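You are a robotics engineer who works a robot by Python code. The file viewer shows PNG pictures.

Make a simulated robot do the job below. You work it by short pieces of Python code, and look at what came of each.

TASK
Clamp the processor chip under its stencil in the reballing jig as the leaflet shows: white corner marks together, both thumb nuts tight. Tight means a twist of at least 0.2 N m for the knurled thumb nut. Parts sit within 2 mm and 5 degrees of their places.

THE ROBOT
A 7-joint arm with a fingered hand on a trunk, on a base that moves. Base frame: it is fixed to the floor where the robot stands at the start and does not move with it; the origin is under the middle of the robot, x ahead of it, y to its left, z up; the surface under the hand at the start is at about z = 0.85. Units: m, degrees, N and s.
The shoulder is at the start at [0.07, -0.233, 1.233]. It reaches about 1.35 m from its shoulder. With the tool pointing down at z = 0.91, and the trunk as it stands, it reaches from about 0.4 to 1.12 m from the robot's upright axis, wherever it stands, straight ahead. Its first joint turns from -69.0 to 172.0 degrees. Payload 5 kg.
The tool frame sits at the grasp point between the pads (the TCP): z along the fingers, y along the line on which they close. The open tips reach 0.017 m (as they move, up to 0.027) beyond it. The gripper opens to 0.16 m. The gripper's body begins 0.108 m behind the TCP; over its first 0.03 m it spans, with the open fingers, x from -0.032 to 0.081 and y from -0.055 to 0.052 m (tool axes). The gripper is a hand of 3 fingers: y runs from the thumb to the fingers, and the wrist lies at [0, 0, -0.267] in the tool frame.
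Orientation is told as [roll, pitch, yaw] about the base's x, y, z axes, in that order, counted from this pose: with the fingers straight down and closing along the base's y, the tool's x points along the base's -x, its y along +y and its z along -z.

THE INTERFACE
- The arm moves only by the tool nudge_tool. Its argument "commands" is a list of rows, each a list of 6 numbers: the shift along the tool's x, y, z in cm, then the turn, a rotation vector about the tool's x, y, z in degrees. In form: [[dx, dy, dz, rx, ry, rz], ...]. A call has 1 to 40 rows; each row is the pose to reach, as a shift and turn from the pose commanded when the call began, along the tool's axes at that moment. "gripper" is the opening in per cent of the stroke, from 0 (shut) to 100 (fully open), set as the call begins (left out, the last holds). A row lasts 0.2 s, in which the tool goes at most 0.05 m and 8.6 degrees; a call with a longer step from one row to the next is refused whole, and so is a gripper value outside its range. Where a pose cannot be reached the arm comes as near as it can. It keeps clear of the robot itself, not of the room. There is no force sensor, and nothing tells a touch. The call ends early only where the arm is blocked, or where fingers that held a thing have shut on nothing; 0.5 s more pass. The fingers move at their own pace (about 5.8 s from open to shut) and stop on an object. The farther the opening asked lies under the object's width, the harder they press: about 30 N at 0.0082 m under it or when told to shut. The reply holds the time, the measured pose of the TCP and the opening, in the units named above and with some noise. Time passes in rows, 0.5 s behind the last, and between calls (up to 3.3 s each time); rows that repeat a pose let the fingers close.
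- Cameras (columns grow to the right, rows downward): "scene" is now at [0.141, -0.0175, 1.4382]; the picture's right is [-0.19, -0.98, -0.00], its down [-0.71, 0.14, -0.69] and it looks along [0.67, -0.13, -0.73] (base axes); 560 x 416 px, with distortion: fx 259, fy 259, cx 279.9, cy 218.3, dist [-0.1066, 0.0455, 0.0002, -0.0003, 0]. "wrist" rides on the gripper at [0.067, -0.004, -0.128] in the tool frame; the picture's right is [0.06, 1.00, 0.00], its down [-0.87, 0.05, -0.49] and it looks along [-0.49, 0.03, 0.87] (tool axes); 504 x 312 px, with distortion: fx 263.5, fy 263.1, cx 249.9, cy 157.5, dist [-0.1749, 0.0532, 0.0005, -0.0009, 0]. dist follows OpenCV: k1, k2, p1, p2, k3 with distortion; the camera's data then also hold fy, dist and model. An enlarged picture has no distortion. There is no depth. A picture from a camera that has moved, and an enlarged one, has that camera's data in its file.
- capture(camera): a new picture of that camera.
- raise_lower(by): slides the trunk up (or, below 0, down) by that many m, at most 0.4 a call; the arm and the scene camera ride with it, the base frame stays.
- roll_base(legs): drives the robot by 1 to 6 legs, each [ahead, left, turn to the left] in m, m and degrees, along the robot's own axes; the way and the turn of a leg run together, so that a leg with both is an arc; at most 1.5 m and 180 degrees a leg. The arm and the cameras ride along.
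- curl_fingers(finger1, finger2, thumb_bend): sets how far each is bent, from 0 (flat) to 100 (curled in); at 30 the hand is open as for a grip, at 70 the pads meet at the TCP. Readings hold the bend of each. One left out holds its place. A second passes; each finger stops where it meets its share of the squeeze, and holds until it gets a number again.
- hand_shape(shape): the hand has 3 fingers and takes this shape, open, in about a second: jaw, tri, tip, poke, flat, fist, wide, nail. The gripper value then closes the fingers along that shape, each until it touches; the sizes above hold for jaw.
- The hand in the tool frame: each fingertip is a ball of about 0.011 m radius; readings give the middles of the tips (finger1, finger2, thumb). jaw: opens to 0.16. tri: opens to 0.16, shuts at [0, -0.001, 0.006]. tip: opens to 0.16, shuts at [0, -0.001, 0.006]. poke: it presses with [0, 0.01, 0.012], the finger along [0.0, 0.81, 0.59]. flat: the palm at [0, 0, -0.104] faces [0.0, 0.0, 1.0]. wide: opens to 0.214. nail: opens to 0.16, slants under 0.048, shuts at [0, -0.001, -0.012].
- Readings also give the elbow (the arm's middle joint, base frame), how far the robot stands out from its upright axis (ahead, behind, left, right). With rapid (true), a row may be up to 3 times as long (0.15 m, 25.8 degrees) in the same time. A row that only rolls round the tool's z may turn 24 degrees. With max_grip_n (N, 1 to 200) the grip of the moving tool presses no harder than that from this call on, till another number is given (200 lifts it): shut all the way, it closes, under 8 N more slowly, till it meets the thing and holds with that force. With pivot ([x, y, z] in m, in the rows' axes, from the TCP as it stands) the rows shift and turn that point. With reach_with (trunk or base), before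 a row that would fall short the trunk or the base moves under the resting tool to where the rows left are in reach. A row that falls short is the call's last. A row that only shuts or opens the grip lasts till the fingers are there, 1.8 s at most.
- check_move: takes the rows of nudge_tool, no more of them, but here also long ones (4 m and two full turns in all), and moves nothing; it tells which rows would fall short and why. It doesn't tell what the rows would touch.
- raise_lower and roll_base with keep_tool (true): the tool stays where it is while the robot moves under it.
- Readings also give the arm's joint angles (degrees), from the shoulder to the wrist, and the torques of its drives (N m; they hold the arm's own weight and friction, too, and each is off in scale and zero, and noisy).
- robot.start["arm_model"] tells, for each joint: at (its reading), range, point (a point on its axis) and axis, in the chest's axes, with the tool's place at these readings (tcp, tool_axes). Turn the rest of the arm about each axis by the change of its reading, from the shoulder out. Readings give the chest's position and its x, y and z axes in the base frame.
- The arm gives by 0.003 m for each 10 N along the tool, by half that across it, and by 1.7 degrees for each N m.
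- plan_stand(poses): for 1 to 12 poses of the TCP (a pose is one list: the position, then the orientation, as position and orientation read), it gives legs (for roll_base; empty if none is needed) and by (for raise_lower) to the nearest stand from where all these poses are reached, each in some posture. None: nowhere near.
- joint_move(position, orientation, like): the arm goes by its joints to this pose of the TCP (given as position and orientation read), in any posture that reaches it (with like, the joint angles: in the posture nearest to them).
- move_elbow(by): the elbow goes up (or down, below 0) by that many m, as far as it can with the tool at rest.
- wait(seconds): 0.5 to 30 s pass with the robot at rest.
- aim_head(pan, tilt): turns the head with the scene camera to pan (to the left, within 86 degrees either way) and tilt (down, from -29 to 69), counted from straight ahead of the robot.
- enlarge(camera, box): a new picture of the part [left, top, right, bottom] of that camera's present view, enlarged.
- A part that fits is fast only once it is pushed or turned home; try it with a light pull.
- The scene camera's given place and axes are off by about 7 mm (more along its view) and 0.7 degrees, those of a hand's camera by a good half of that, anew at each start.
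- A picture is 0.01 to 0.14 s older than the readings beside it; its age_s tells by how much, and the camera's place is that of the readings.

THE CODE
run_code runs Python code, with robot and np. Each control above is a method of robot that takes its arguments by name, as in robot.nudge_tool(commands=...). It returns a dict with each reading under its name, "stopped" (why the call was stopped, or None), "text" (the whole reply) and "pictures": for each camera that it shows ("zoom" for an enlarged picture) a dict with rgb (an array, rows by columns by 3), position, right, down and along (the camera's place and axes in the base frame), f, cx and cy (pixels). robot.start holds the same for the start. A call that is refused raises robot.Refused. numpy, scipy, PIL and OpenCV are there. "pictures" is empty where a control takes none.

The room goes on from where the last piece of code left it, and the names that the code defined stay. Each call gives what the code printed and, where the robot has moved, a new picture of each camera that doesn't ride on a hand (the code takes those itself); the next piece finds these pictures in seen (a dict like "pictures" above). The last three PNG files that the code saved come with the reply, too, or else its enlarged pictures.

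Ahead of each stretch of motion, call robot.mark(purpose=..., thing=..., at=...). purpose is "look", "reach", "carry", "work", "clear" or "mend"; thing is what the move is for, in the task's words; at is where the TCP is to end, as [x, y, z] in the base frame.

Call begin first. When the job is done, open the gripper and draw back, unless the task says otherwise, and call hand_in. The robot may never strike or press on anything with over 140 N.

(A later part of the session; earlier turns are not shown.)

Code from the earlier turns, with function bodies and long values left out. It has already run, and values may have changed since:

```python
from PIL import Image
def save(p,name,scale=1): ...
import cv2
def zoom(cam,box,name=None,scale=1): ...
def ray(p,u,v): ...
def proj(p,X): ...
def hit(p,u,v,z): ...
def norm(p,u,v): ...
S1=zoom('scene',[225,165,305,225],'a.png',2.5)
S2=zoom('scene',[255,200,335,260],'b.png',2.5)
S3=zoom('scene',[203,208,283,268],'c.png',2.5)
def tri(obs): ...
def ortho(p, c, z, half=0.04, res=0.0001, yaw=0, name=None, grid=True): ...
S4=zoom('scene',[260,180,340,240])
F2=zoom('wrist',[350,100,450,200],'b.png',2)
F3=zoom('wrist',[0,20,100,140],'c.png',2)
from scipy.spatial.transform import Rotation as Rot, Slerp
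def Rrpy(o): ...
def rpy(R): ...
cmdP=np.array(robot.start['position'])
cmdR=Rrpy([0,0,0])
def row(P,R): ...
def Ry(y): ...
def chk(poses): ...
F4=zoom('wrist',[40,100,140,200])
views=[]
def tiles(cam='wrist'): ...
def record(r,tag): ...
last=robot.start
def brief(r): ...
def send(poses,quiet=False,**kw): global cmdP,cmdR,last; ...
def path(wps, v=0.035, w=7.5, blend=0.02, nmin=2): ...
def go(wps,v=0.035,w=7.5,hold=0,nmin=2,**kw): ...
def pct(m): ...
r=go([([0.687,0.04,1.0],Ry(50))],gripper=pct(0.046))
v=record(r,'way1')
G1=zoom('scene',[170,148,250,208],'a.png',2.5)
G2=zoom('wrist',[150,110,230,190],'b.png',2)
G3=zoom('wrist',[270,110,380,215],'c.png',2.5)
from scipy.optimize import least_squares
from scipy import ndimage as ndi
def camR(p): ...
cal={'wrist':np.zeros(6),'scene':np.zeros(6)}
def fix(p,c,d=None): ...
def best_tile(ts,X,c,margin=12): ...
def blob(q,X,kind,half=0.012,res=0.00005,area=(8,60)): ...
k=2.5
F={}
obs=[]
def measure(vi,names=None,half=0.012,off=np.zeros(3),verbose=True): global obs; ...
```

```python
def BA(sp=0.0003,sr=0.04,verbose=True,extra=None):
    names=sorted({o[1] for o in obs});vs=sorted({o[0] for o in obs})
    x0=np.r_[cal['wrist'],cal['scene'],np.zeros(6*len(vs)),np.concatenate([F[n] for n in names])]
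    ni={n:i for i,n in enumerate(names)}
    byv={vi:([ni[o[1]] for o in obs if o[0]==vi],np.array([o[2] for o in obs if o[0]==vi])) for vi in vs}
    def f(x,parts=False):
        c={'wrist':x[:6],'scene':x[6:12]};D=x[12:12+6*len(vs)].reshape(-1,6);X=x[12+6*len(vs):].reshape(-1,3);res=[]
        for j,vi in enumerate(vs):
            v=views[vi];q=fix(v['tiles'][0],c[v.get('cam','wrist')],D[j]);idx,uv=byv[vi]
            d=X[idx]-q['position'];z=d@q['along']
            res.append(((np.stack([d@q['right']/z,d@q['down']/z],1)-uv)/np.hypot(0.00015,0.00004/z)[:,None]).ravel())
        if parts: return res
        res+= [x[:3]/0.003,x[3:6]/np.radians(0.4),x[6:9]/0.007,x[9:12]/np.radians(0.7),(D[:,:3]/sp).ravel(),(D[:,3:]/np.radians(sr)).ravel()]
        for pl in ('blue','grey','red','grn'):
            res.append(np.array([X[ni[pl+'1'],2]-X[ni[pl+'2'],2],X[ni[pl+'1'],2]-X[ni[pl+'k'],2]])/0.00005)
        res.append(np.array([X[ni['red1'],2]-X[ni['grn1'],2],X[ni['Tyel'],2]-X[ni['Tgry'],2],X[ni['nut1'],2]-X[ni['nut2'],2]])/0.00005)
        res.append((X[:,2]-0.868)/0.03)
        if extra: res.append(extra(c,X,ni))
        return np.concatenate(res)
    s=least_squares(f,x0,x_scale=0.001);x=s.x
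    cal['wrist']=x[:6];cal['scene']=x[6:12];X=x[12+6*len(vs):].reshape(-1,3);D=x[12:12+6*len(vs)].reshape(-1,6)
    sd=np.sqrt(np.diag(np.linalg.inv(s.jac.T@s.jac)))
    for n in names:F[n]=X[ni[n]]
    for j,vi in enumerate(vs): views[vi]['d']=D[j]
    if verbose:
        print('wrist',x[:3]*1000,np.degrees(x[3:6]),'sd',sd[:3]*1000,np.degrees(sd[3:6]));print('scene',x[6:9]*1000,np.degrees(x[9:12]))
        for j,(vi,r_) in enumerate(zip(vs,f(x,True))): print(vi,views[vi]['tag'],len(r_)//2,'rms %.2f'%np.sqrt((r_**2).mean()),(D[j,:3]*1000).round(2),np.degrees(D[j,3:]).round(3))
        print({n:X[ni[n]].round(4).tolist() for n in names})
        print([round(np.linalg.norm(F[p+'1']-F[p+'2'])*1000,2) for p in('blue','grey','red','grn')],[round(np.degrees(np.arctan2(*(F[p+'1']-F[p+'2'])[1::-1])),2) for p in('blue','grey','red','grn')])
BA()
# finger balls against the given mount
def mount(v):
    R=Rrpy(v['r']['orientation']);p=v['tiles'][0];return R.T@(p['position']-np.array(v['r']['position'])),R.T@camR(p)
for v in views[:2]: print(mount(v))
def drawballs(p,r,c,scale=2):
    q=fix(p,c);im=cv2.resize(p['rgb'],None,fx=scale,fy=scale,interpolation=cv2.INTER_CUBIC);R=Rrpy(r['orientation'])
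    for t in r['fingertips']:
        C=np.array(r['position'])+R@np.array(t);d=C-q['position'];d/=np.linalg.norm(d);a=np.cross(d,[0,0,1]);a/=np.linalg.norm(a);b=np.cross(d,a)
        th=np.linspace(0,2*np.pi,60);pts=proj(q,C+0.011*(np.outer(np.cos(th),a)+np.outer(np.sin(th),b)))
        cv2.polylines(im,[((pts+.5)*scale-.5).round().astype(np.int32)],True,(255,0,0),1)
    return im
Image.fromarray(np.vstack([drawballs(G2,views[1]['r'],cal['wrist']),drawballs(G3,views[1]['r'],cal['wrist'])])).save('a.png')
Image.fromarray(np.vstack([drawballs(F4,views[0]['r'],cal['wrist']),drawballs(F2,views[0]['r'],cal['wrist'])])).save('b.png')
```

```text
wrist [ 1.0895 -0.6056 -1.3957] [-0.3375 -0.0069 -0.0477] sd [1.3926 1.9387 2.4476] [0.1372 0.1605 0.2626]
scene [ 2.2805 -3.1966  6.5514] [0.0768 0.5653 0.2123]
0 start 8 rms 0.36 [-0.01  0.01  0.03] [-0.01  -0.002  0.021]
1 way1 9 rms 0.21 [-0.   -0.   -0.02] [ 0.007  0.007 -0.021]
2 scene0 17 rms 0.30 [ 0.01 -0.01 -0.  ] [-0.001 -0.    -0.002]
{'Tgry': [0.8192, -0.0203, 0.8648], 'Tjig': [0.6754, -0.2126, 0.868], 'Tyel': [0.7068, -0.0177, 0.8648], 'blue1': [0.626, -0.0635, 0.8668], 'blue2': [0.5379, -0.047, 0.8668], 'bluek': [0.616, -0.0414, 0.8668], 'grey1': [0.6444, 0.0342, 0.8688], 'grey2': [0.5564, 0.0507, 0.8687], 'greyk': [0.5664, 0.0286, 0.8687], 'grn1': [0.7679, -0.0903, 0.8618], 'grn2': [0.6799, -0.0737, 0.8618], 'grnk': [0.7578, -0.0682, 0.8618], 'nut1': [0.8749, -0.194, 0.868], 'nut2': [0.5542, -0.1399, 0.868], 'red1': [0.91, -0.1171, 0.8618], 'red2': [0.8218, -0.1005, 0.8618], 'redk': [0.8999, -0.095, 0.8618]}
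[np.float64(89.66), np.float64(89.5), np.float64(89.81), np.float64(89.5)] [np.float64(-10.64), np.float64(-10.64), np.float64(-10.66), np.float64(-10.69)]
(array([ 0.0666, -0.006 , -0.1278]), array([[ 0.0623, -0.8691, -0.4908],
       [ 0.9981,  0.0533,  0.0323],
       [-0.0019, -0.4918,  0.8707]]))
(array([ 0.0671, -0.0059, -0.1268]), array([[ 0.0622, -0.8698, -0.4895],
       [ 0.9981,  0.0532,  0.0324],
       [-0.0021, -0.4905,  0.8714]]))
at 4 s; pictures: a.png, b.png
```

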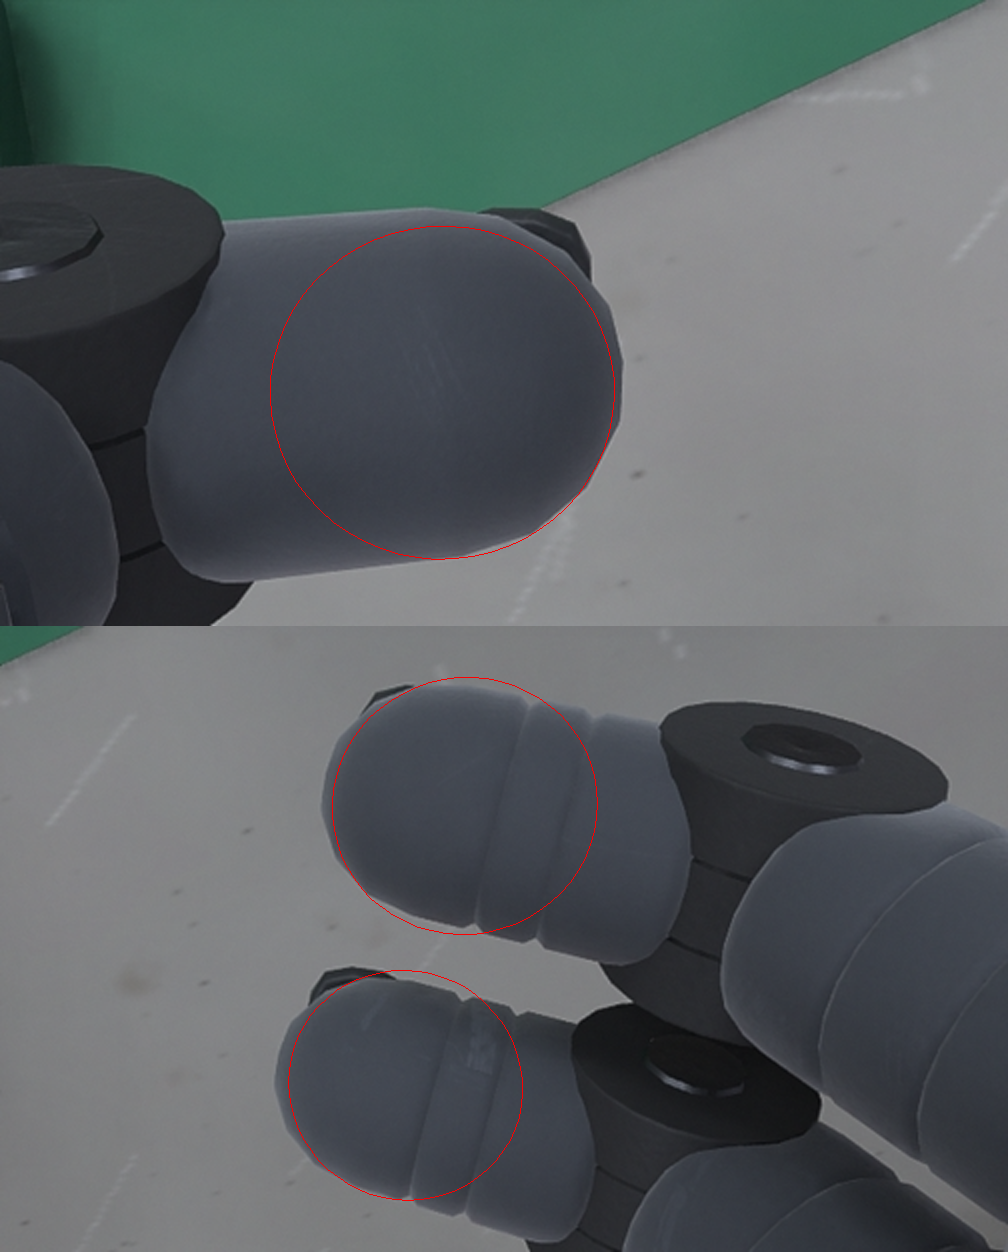

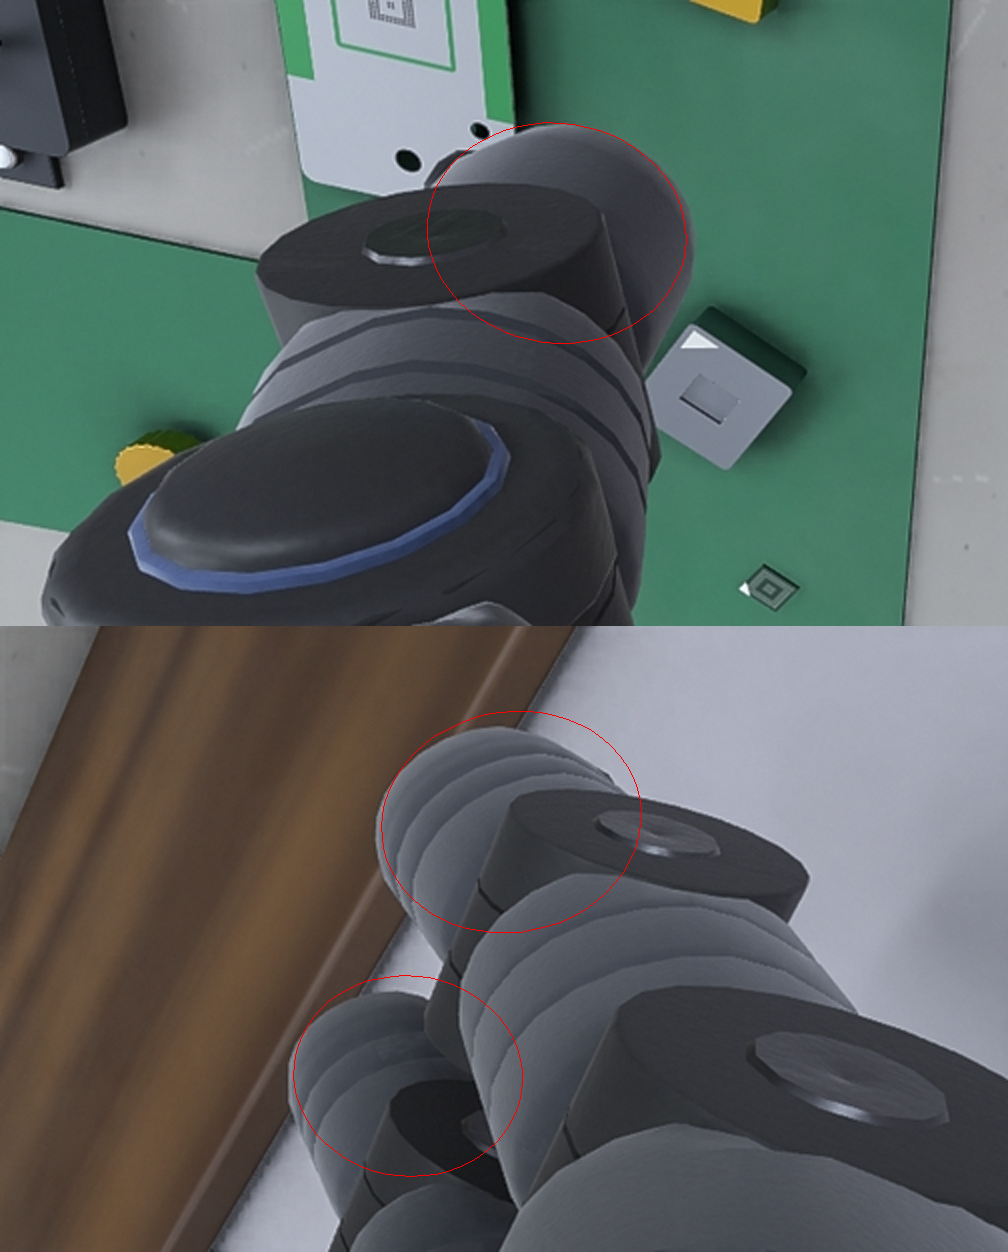

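```python
def Rz(a): return Rot.from_euler('z',a,degrees=True).as_matrix()
def rect(a,b,r=0.003,step=0.001,z=0,sides=(0,1,2,3)):
    P=[];N=[]
    for s,(n,t,h,l) in enumerate([((1,0),(0,1),a/2,b/2),((0,1),(1,0),b/2,a/2),((-1,0),(0,1),a/2,b/2),((0,-1),(1,0),b/2,a/2)]):
        if s not in sides: continue
        for u in np.linspace(-(l-r),l-r,max(3,int(2*(l-r)/step))):
            P.append([n[0]*h+t[0]*u,n[1]*h+t[1]*u,z]);N.append([n[0],n[1],0])
    return np.array(P),np.array(N,float)
def circ(c,r,n=32,z=0):
    th=np.arange(n)*2*np.pi/n;N=np.stack([np.cos(th),np.sin(th),0*th],1);return np.array([c[0],c[1],z])+r*N,N
def edges(qs,P,N,w,sign=-1,rng=0.002,thr=12,first=False):
    # along N (outward) find the steepest change of rgb@w with this sign; returns (index, camera, ray, strength)
    out=[];s=np.arange(-rng,rng+1e-9,0.00002)
    gs=[q['rgb'].astype(float)@np.array(w,float) for q in qs]
    for i,(p,n) in enumerate(zip(P,N)):
        b=None
        for q,g in zip(qs,gs):
            uv=proj(q,p+s[:,None]*n);h,wd=g.shape;m=min(uv.min(),wd-1-uv[:,0].max(),h-1-uv[:,1].max())
            if m>2 and (b is None or (q['f'],m)>b[0]): b=((q['f'],m),q,g,uv)
        if b is None: continue
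        _,q,g,uv=b;px=np.linalg.norm(uv[1]-uv[0])
        pr=ndi.map_coordinates(g,[uv[:,1],uv[:,0]],order=1);d=ndi.gaussian_filter1d(pr,0.7/px,order=1,mode='nearest')/px
        d=np.abs(d) if sign==0 else sign*d
        j=int(np.argmax(d))
        if first:
            c=[t for t in range(1,len(d)-1) if d[t]>=d[t-1] and d[t]>d[t+1] and d[t]>max(thr/3,0.35*d[j])]
            if c:j=c[0]
        if d[j]*3<thr or j in(0,len(s)-1): continue
        out.append((i,q,ray(q,*uv[j]),d[j]))
    return out
def fitpose(E,P,N,c,R,dof='xya',grow=True,prior=None,fs=0.0001):
    idx=[e[0] for e in E];O=np.array([e[1]['position'] for e in E]);Dr=np.array([e[2] for e in E]);Pi=P[idx];Ni=N[idx]
    keys='xyzrpa';sel=[keys.index(k) for k in dof]
    def un(x):
        d=np.zeros(6);d[sel]=x[:len(sel)];return c+d[:3],Rot.from_rotvec(d[3:]).as_matrix()@R,(x[-1] if grow else 0),d
    def f(x):
        c2,R2,g,d=un(x);o=(O-c2)@R2;dd=Dr@R2;X=o+dd*((Pi[:,2]-o[:,2])/dd[:,2])[:,None]
        r=((X-Pi)*Ni).sum(1)-g
        return r if prior is None else np.r_[r,prior(c2,R2,g)]
    s=least_squares(f,np.zeros(len(sel)+grow),loss='cauchy',f_scale=fs,x_scale=0.001,gtol=1e-15,xtol=1e-12,ftol=1e-12);c2,R2,g,_=un(s.x);r=f(s.x)[:len(E)]
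    return c2,R2,g,r
def eul(R): return Rot.from_matrix(R).as_euler('xyz',degrees=True)
def cams(v): return [fix(t,cal[v.get('cam','wrist')],v.get('d')) for t in v['tiles']]
def track(qs,P,N,c,R,w,sign=-1,dof='xya',rngs=(0.003,0.001,0.0005),grow=True,thr=12,name='',prior=None,first=False):
    for rng in rngs:
        E=edges(qs,c+P@R.T,N@R.T,w,sign,rng,thr,first);c,R,g,r=fitpose(E,P,N,c,R,dof,grow,prior)
    ok=np.abs(r)<0.00025
    print(name,'c',(c*1000).round(2),'rpy',eul(R).round(2),'grow %.2f'%(g*1000),'n %d/%d/%d rms %.3f'%(ok.sum(),len(E),len(P),np.sqrt((r[ok]**2).mean())*1000))
    return c,R
NP,NN=rect(.040,.034)
for vi in (2,0,1): nc,nR=track(cams(views[vi]),NP,NN,np.array([0.6995,0.0005,0.8648]),Rz(71.7),[1,0,0],name='nest')
def tool(p=None):
    ms=[mount(v) for v in views if 'r' in v];t=np.mean([m[0] for m in ms],0);Rm=Rot.from_matrix([m[1] for m in ms]).mean().as_matrix()
    p=p or robot.capture(camera='wrist')['pictures']['wrist'];R=camR(p)@Rm.T
    return p['position']-R@t,R
def status():
    P,R=tool();print('true',(P*1000).round(2),rpy(R).round(2),'cmd',(cmdP*1000).round(2),rpy(cmdR).round(2),'err',((P-cmdP)*1000).round(2));return P,R
status()
yaw=eul(nR)[2]
robot.mark(purpose='reach',thing='yellow chip nest',at=[float(nc[0]),float(nc[1]),0.861])
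r=go([([nc[0]+0.001,nc[1],0.885],Ry(yaw))],gripper=pct(0.042),hold=1)
v=record(r,'over nest');save(v['full'],'a.png',2);status()
```

```text
nest c [699.71   0.64 864.8 ] rpy [ 0.    0.   71.53] grow -0.00 n 124/124/124 rms 0.029
nest c [699.92   0.75 864.8 ] rpy [ 0.    0.   71.65] grow -0.02 n 124/124/124 rms 0.048
nest c [699.96   0.66 864.8 ] rpy [ 0.    0.   71.48] grow -0.03 n 124/124/124 rms 0.026
true [ 685.03   40.18 1001.87] [ 0.2   0.04 49.9 ] cmd [ 687.   40. 1000.] [ 0.  0. 50.] err [-1.97  0.18  1.87]
t 5.5 P [0.6992, 0.0001, 0.8862] O [0.0, 0.0, 71.4] open 0.041 tips [[0.0148, 0.0304, -0.0121], [-0.0155, 0.0311, -0.0118], [-0.0009, -0.033, -0.0132]] 
  q [115.9, 15.9, -123.4, 109.0, -58.1, 15.3, 18.7] tau [73.05, 3.57, 11.22, -5.32, 0.21, 0.09, 0.26] chest [0.0058, -0.0027, 1.2321]  
true [698.8   -0.37 886.1 ] [-0.08 -0.04 71.4 ] cmd [700.96   0.66 885.  ] [ 0.    0.   71.48] err [-2.16 -1.02  1.1 ]
at 6 s; pictures: scene, a.png
```

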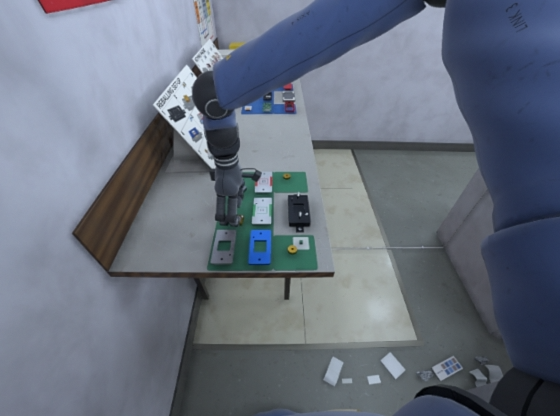

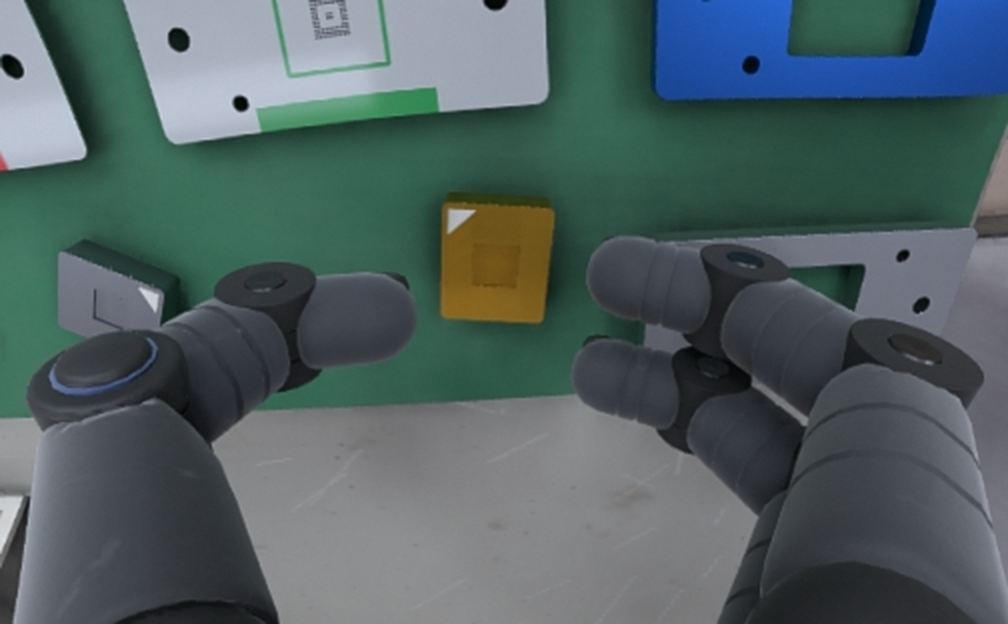

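```python
measure(-1,half=0.008,verbose=False);BA()
nc,nR=track(cams(views[-1]),NP,NN,np.r_[nc[:2],F['Tyel'][2]],nR,[1,0,0],name='nest')
def totool(X,v):
    P,R=tool(v['tiles'][0]);return R.T@(X-P)
g1=fix(G1,cal['scene']);g2=fix(G2,cal['wrist']);g3=fix(G3,cal['wrist'])
X,e=tri([(g1,675/2.5,873/2.5),(g3,1003/2.5,150/2.5)]);print('f1 hub',totool(X,views[1])*1000,e)
dist=(X-g3['position'])@g3['along'];print('disc dia',360/2.5/g3['f']*dist*1000)
X,e=tri([(g1,1086/2.5,430/2.5),(g2,5/2,233/2)]);print('th hub',totool(X,views[1])*1000,e)
G4=zoom('scene',[200,170,280,230],'a.png',2.5)
G5=zoom('wrist',[160,120,244,172],'b.png',2)
G6=zoom('wrist',[270,150,354,202],'c.png',2)
P,R=tool()
for t in r['fingertips']: print(P+R@np.array(t))
gc=(F['grey1']+F['grey2'])/2;gR=Rz(-10.65)
for s in (1,-1): print('grey corner in tool',R.T@(gc+gR@np.array([.058,s*.03,0])-P)*1000)
```

```text
wrist [ 0.2538 -0.6219 -1.5979] [-0.3359  0.1136 -0.0848] sd [1.1447 1.4756 2.3126] [0.0707 0.1405 0.2369]
scene [ 5.7617 -3.2933  4.2164] [0.0265 0.4185 0.2243]
0 start 8 rms 0.48 [-0.02  0.2   0.25] [-0.006 -0.019  0.023]
1 way1 9 rms 0.24 [ 0.25 -0.52 -0.61] [-0.031 -0.004 -0.033]
2 scene0 17 rms 0.32 [ 0.01 -0.01 -0.  ] [-0.     0.    -0.001]
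3 over nest 8 rms 0.30 [-0.24  0.34  0.37] [0.014 0.027 0.012]
{'Tgry': [0.8207, -0.0211, 0.8629], 'Tjig': [0.6743, -0.2141, 0.868], 'Tyel': [0.7077, -0.0187, 0.8629], 'blue1': [0.6266, -0.0649, 0.8648], 'blue2': [0.538, -0.0484, 0.8648], 'bluek': [0.6165, -0.0427, 0.8648], 'grey1': [0.6449, 0.0334, 0.8669], 'grey2': [0.5564, 0.0499, 0.8669], 'greyk': [0.5665, 0.0277, 0.8669], 'grn1': [0.7692, -0.0916, 0.8597], 'grn2': [0.6808, -0.0751, 0.8597], 'grnk': [0.7591, -0.0693, 0.8597], 'nut1': [0.874, -0.195, 0.868], 'nut2': [0.5529, -0.1415, 0.868], 'red1': [0.9121, -0.1183, 0.8597], 'red2': [0.8234, -0.1017, 0.8597], 'redk': [0.9019, -0.0961, 0.8597]}
[np.float64(90.16), np.float64(90.01), np.float64(90.23), np.float64(89.97)] [np.float64(-10.55), np.float64(-10.59), np.float64(-10.57), np.float64(-10.6)]
nest c [700.85  -0.27 862.88] rpy [ 0.    0.   71.58] grow 0.08 n 124/124/124 rms 0.044
f1 hub [ 26.3119  55.2518 -21.4251] [np.float64(0.5148032188900856), np.float64(0.5148032188901154)]
disc dia 22.434903810512857
th hub [ 12.2628 -60.7686 -18.4531] [np.float64(0.5073984155545803), np.float64(0.5073984155545641)]
[ 0.6652 -0.0047  0.8981]
[0.6742 0.0242 0.8979]
[ 0.7303 -0.01    0.8993]
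grey corner in tool [-46.2402  53.1582  19.115 ]
grey corner in tool [13.1832 44.8598 19.0871]
at 6 s; pictures: a.png, b.png, c.png
```

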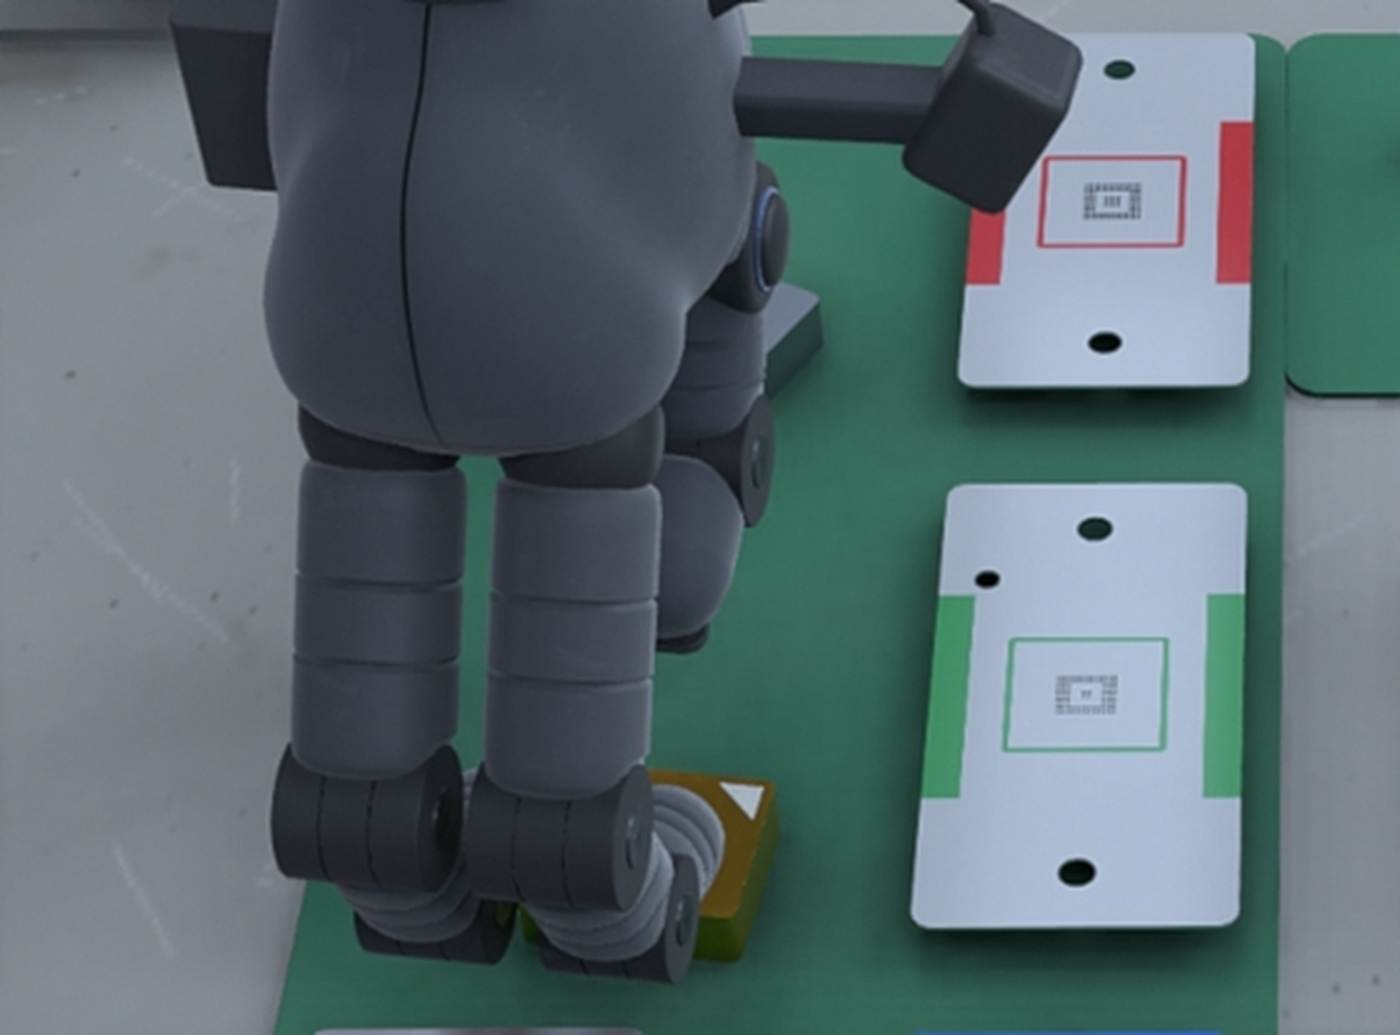

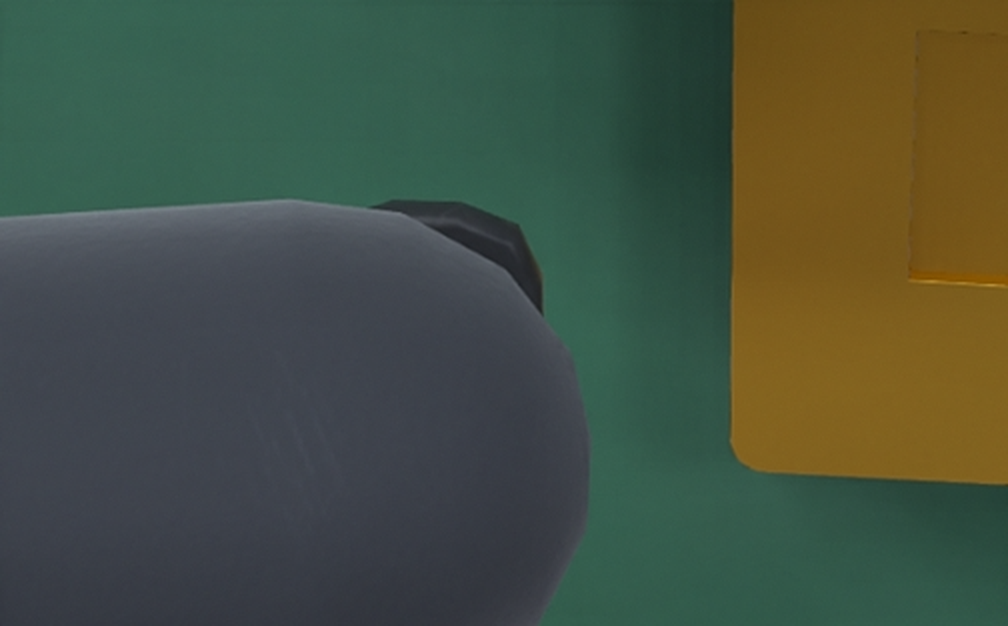

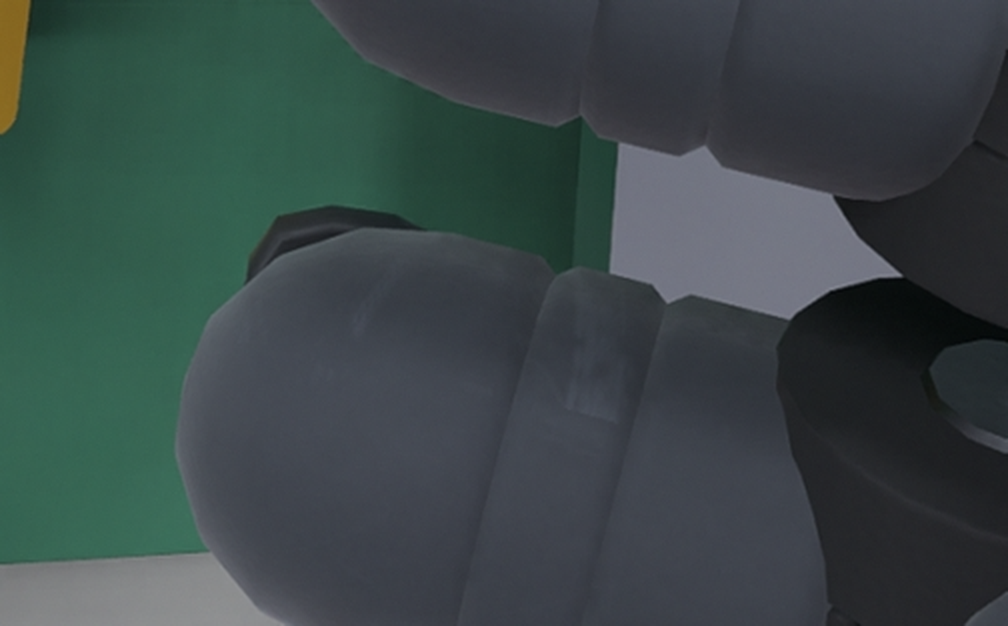

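```python
def extra(c,X,ni):
    return np.array([np.linalg.norm(X[ni[p+'1']]-X[ni[p+'2']])-0.09 for p in('blue','grey','red','grn')])/0.0001
BA(sp=0.0005,extra=extra)
nc,nR=track(cams(views[-1]),NP,NN,np.r_[nc[:2],F['Tyel'][2]],nR,[1,0,0],name='nest')
def vtool(v):
    P,R=tool(v['tiles'][0]);d=v.get('d',np.zeros(6));c=v['tiles'][0]['position'];Q=Rot.from_rotvec(d[3:]).as_matrix()
    return c+d[:3]+Q@(P-c),Q@R
P,R=vtool(views[-1]);print(P,R.T@(nc-P))
tgt=nc-R@np.array([0,-0.0008,-0.0036]);print(tgt)
r=go([(cmdP+tgt-P,Ry(71.6))],v=0.012,hold=1)
v=record(r,'at nest');save(v['full'],'a.png',2);status()
measure(-1,half=0.007,verbose=False);BA(sp=0.0005,extra=extra,verbose=False);print(v['d']*1000)
nc,nR=track(cams(v),NP,NN,np.r_[nc[:2],F['Tyel'][2]],nR,[1,0,0],name='nest',rngs=(.001,.0005))
P,R=vtool(v);print(P,R.T@(nc-P))
G4=zoom('scene',[200,180,280,240],'b.png',2.5)
```

```text
wrist [ 0.5102 -0.3633 -1.3382] [-0.3233  0.0998 -0.0016] sd [1.2066 1.4374 2.3071] [0.0711 0.1418 0.2416]
scene [ 4.7626 -3.2796  4.3673] [0.0029 0.4598 0.2832]
0 start 8 rms 0.48 [-0.03  0.24  0.33] [-0.008 -0.01   0.015]
1 way1 9 rms 0.16 [ 0.27 -0.62 -0.67] [-0.013 -0.001 -0.031]
2 scene0 17 rms 0.35 [ 0.02 -0.03 -0.  ] [-0.     0.    -0.002]
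3 over nest 8 rms 0.28 [-0.26  0.41  0.36] [0.008 0.017 0.017]
{'Tgry': [0.8205, -0.0209, 0.8628], 'Tjig': [0.6738, -0.2135, 0.868], 'Tyel': [0.7075, -0.0183, 0.8628], 'blue1': [0.6264, -0.0644, 0.8648], 'blue2': [0.5379, -0.0478, 0.8647], 'bluek': [0.6163, -0.0422, 0.8648], 'grey1': [0.6448, 0.0338, 0.8669], 'grey2': [0.5564, 0.0505, 0.8669], 'greyk': [0.5665, 0.0282, 0.8669], 'grn1': [0.7689, -0.0912, 0.8597], 'grn2': [0.6805, -0.0746, 0.8597], 'grnk': [0.7589, -0.069, 0.8597], 'nut1': [0.8734, -0.1947, 0.868], 'nut2': [0.5526, -0.1408, 0.868], 'red1': [0.9115, -0.118, 0.8597], 'red2': [0.823, -0.1014, 0.8597], 'redk': [0.9013, -0.0959, 0.8597]}
[np.float64(90.02), np.float64(89.99), np.float64(90.03), np.float64(89.95)] [np.float64(-10.62), np.float64(-10.66), np.float64(-10.64), np.float64(-10.67)]
nest c [700.68   0.12 862.82] rpy [ 0.    0.   71.51] grow 0.07 n 124/124/124 rms 0.044
[0.6985 0.0001 0.8865] [-0.0007 -0.002   0.0236]
[0.6999 0.0004 0.8592]
t 7.0 P [0.7017, 0.0016, 0.8598] O [0.1, 0.0, 71.4] open 0.041 tips [[0.0148, 0.0304, -0.0121], [-0.0155, 0.0311, -0.0118], [-0.0009, -0.033, -0.0132]] 
  q [113.7, 15.4, -124.0, 108.1, -57.6, 13.5, 18.3] tau [72.34, 2.79, 10.16, -5.49, -0.04, 0.07, -0.06] chest [0.0058, -0.0028, 1.2321]  
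true [701.     2.77 859.89] [ 0.06  0.03 71.4 ] cmd [702.41   0.97 857.76] [ 0.   0.  71.6] err [-1.41  1.81  2.13]
[ 0.1175 -0.8246 -0.0679 -0.1169 -0.0056 -0.4228]
nest c [700.09   0.33 862.8 ] rpy [ 0.    0.   71.46] grow 0.05 n 124/124/124 rms 0.039
[0.7011 0.0019 0.8598] [ 0.0019  0.0005 -0.003 ]
at 7 s; pictures: scene, a.png, b.png
```

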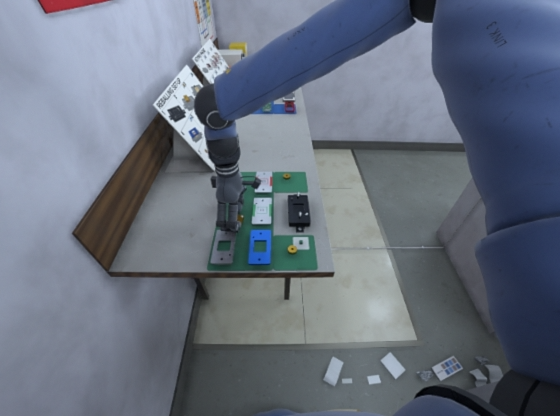

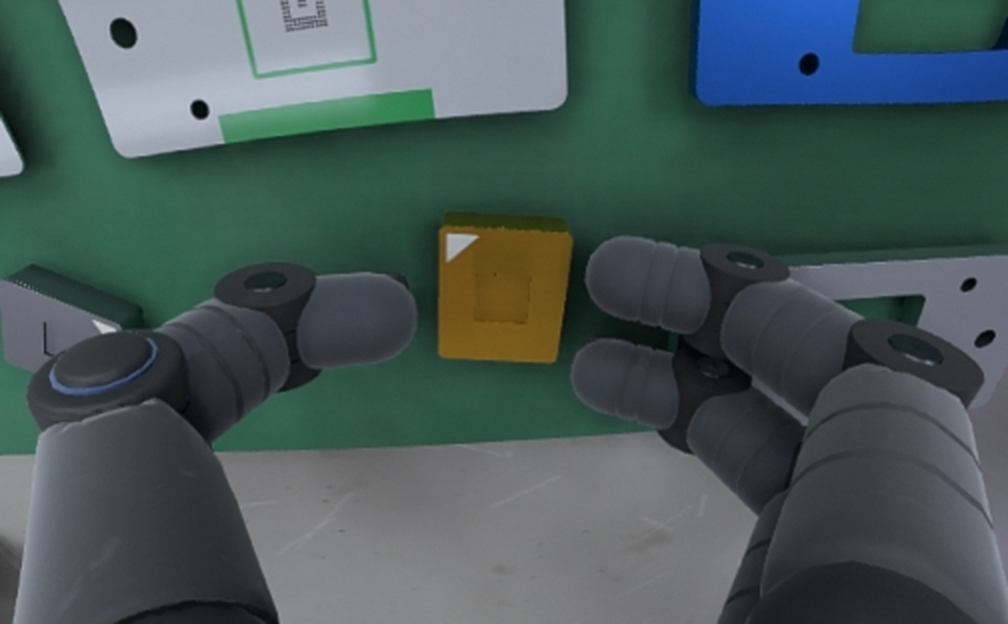

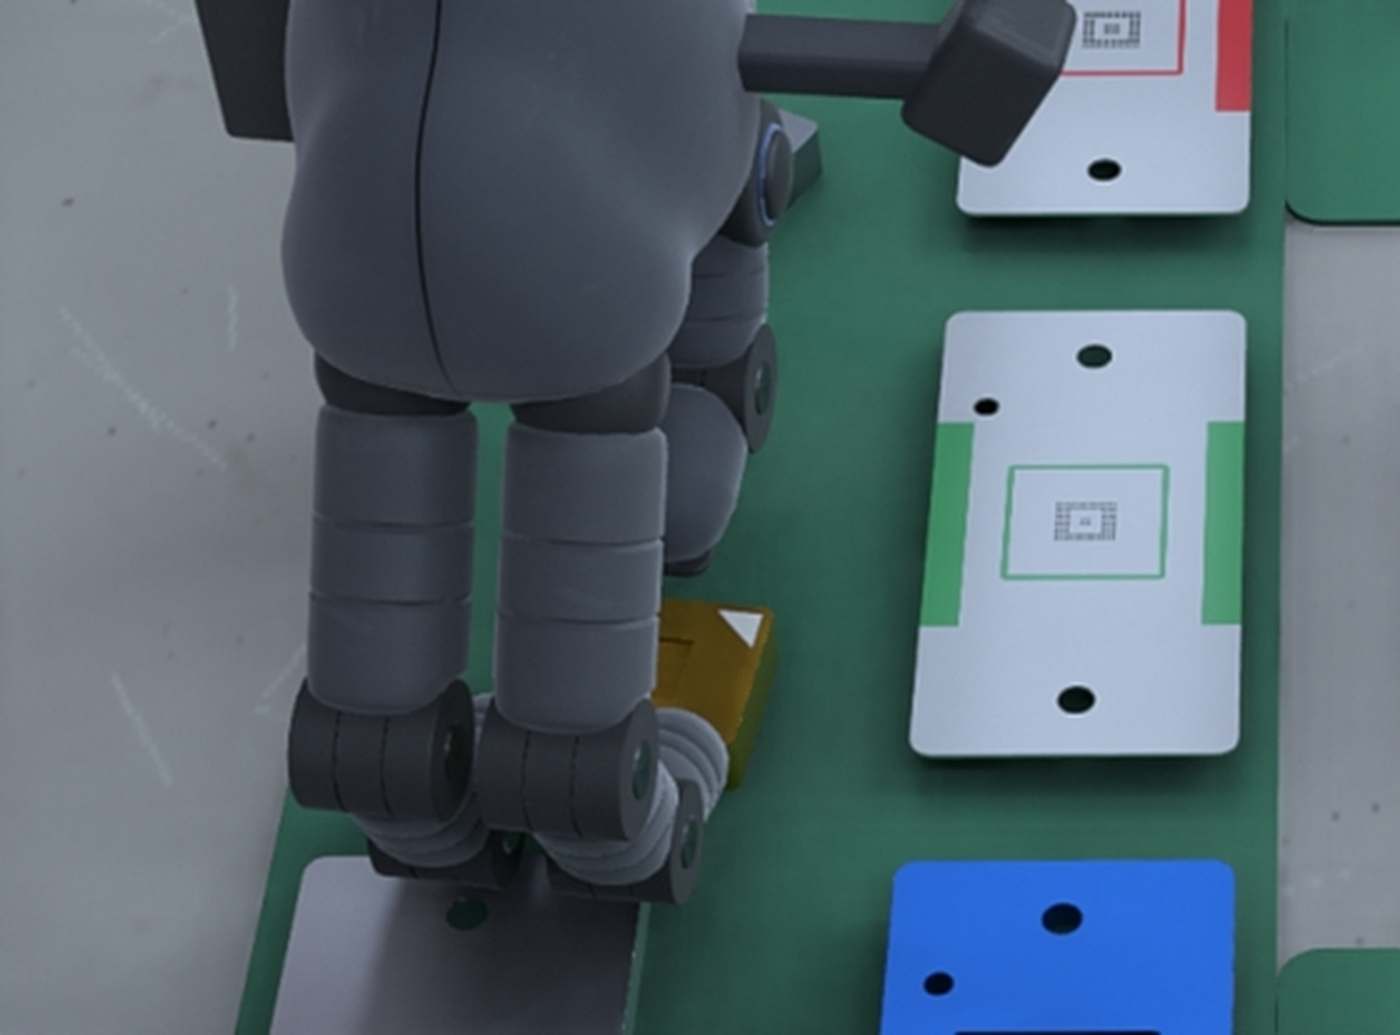

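```python
def rec(tag,half=0.007,names=None):
    v=record(last,tag);measure(-1,names=names or live,half=half,verbose=False)
    if any(o[0]==len(views)-1 for o in obs): BA(sp=0.0005,extra=extra,verbose=False)
    P,R=vtool(v);v['cmd']=(cmdP.copy(),cmdR.copy())
    print(tag,'n',sum(o[0]==len(views)-1 for o in obs),'tool',(P*1000).round(2),rpy(R).round(2),'err',((P-cmdP)*1000).round(2),'d',(v.get('d',np.zeros(6))[:3]*1000).round(2))
    return v,P,R
live=list(F)
r=send([(cmdP+R@np.array([0.0019,0.0013,0.0008]),cmdR)])
v,P,R=rec('centred');print(R.T@(nc-P))
live.remove('Tyel')
r=send([(cmdP,cmdR)]*2,gripper=0,max_grip_n=8)
v,P,R=rec('gripped');save(v['full'],'a.png',2)
nc2,nR2=track(cams(v),NP,NN,nc,nR,[1,0,0],name='nest',rngs=(.002,.0005))
G5=zoom('wrist',[190,105,320,200],'b.png',2.5)
```

```text
t 7.4 P [0.7002, 0.0001, 0.8592] O [0.1, 0.0, 71.4] open 0.041 tips [[0.0148, 0.0304, -0.0121], [-0.0155, 0.0311, -0.0118], [-0.0009, -0.033, -0.0132]] 
  q [113.7, 15.6, -124.0, 108.4, -57.6, 13.4, 18.4] tau [70.21, 2.34, 10.56, -3.42, 0.08, 0.33, 0.07] chest [0.0058, -0.0028, 1.2321]  
centred n 6 tool [699.54   0.45 859.36] [ 0.11  0.02 71.34] err [-1.03  0.87  2.39] d [0.4  0.19 0.71]
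[-0.0001 -0.0005 -0.0034]
t 9.1 P [0.6986, 0.0004, 0.8601] O [0.1, -0.1, 71.4] open 0.0249 tips [[0.0152, 0.0217, -0.0124], [-0.0153, 0.0216, -0.0117], [-0.0003, -0.0252, -0.0122]] 
  q [113.7, 15.6, -124.0, 108.4, -57.6, 13.4, 18.4] tau [72.62, 1.56, 11.5, -4.32, -0.13, -0.07, 0.22] chest [0.0055, -0.0028, 1.2321]  
gripped n 5 tool [698.78   0.53 859.55] [ 0.09 -0.05 71.39] err [-1.79  0.95  2.59] d [ 0.86 -0.02 -0.22]
nest c [700.15  -0.15 862.8 ] rpy [ 0.    0.   71.22] grow 0.06 n 88/91/124 rms 0.046
at 9 s; pictures: scene, a.png, b.png
```

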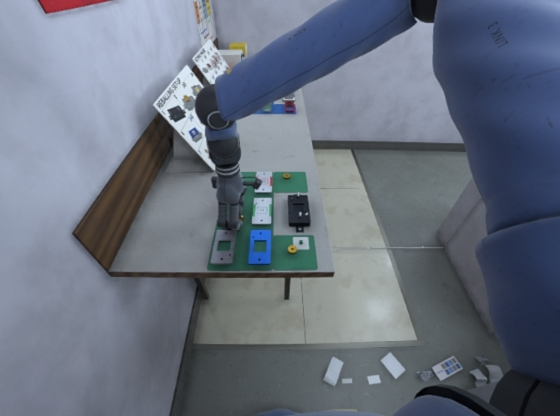

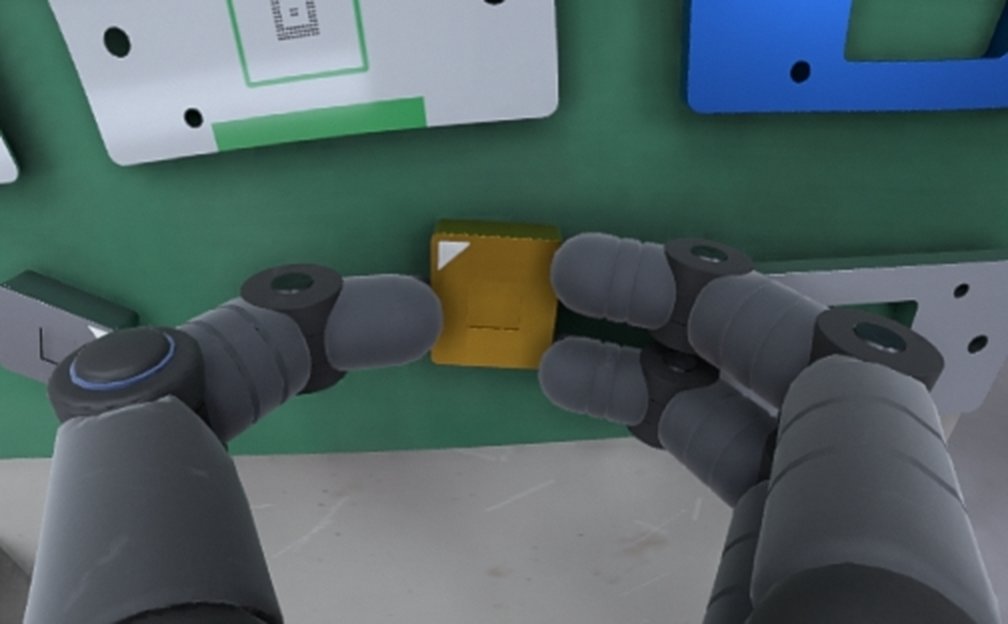

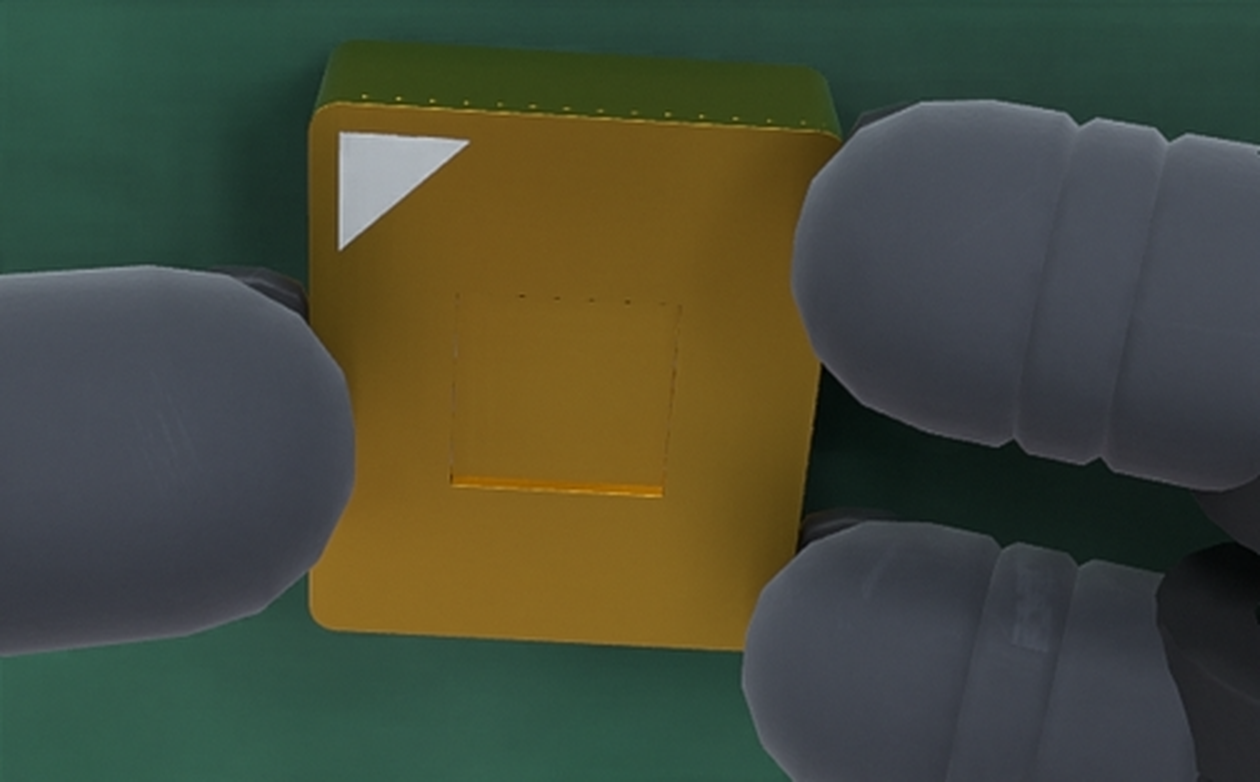

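```python
s1=fix(S1,cal['scene']);s2=fix(S2,cal['scene']);f3=fix(F3,cal['wrist'],views[0]['d'])
print('stud top',tri([(s1,1278/2.5,477/2.5),(f3,15/2,506/2)]))
print('pin top',tri([(s1,1171/2.5,575/2.5),(f3,106/2,467/2)]))
X,e=tri([(s1,1186/2.5,669/2.5),(f3,127/2,420/2)]);print('pocket corner',X,e)
jz=X[2];a=hit(s1,1272/2.5,578/2.5,jz);b=hit(s1,1303/2.5,924/2.5,jz);jc=(a+b)/2;print(a,b,jc,np.linalg.norm(a-b))
nest_t=R.T@(nc2-P);nest_R=R.T@nR2;print(nest_t)
JY=-10.65
robot.mark(purpose='carry',thing='yellow chip nest',at=[float(jc[0]),float(jc[1]),float(jz+0.003)])
p0=cmdP.copy();up=[(p0+[0,0,d],cmdR) for d in (0.004,0.012,0.024)]
def chain(pre,wps,**kw):
    global cmdP,cmdR
    sv=cmdP,cmdR;cmdP,cmdR=pre[-1];ps=path(wps,**kw);cmdP,cmdR=sv;return pre+ps
ps=chain(up,[(p0+[0,-0.02,0.065],Ry(60)),([jc[0]+.001,jc[1]+0.001,0.925],Ry(JY))])
r=send(ps)
v,P,R=rec('over jig');save(v['full'],'a.png',2)
```

```text
stud top (array([ 0.7474, -0.2049,  0.893 ]), [np.float64(0.017755567476024286), np.float64(0.017755567475907348)])
pin top (array([ 0.737 , -0.1824,  0.8817]), [np.float64(0.1255008120456753), np.float64(0.1255008120457331)])
pocket corner [ 0.7259 -0.1832  0.8678] [np.float64(0.07163369216002857), np.float64(0.0716336921598085)]
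[ 0.7472 -0.2051  0.8678] [ 0.6581 -0.1885  0.8678] [ 0.7027 -0.1968  0.8678] 0.09061605526387037
[ 0.0002 -0.0015 -0.0033]
time: 13.0
position: [0.7028, -0.196, 0.9263]
orientation: [0.2, 0.2, -10.6]
opening: 0.0112
shape: nail
bend: [73.0, 72.0, 58.0]
fingertips: [[0.0145, 0.0148, -0.0118], [-0.0145, 0.0152, -0.0129], [0.0, -0.0176, -0.0138]]
joint angles: [117.8, 36.6, -122.1, 114.1, -67.6, 14.1, 84.7]
joint torques: [66.75, -3.92, 13.28, -3.58, 0.28, 0.25, -0.04]
elbow: [0.4918, -0.5431, 1.4351]
joints allow a turn about the tool's z of: [90.0, -260.0]
trunk travel left (down, up): [-0.624, 0.316]
robot x, y, heading: [0.0007, -0.0006, 0.1]
stands out: [0.758, 0.28, 0.28, 0.644]
chest position: [0.0056, -0.0047, 1.2338]
chest axes: [[1.0, -0.0001, -0.0045], [0.0001, 1.0, 0.0038], [0.0045, -0.0038, 1.0]]
head pan, tilt: [-10.7, 46.4]
stopped in row 16: the held thing left the tool; the commanded pose is now the measured one
over jig n 3 tool [ 704.06 -195.37  925.74] [  0.24   0.12 -10.67] err [ 1.26  0.63 -0.56] d [-0.14 -0.16  0.2 ]
at 13 s; pictures: scene, a.png
```

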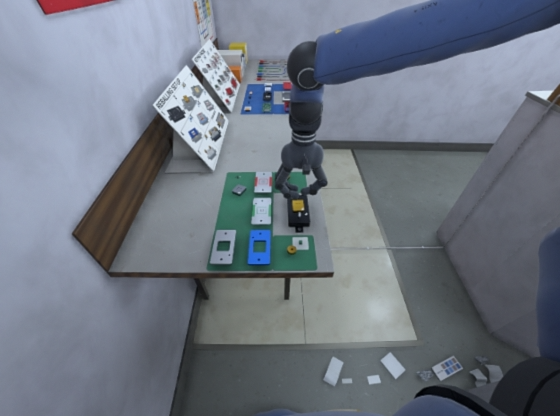

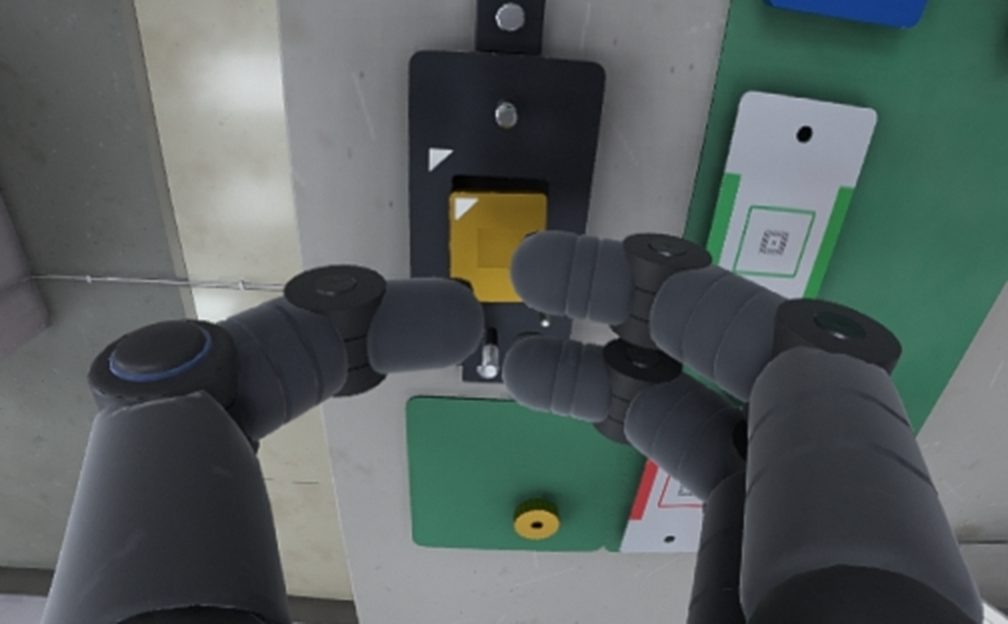

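```python
A1=zoom('scene',[260,180,340,240],'a.png',2.5)
A2=zoom('wrist',[195,65,305,170],'b.png',2.5)
print(A1['age_s'],A2['age_s'])
a1=fix(A1,cal['scene']);a2=fix(A2,cal['wrist'],v['d'])
qs=[a2]
c0=hit(a2,*proj(a2,jc+[0.003,0,0.012]),jz+0.012)
c1,R1=track(qs,NP,NN,c0,Rz(JY),[1,0,0],name='nest',rngs=(.005,.002,.001),dof='xyzrpa',grow=False)
c1,R1=track([a1],NP,NN,c1,R1,[1,0,0],name='nest scene',rngs=(.002,.001),dof='xyrpa',grow=False)
```

```text
0.025 0.049
nest c [ 707.98 -196.93  877.67] rpy [ 0.37 -9.65 -7.9 ] grow 0.00 n 84/85/124 rms 0.040
nest scene c [ 707.88 -196.86  877.67] rpy [ -0.61 -10.04  -8.14] grow 0.00 n 124/124/124 rms 0.087
at 13 s; pictures: a.png, b.png
```

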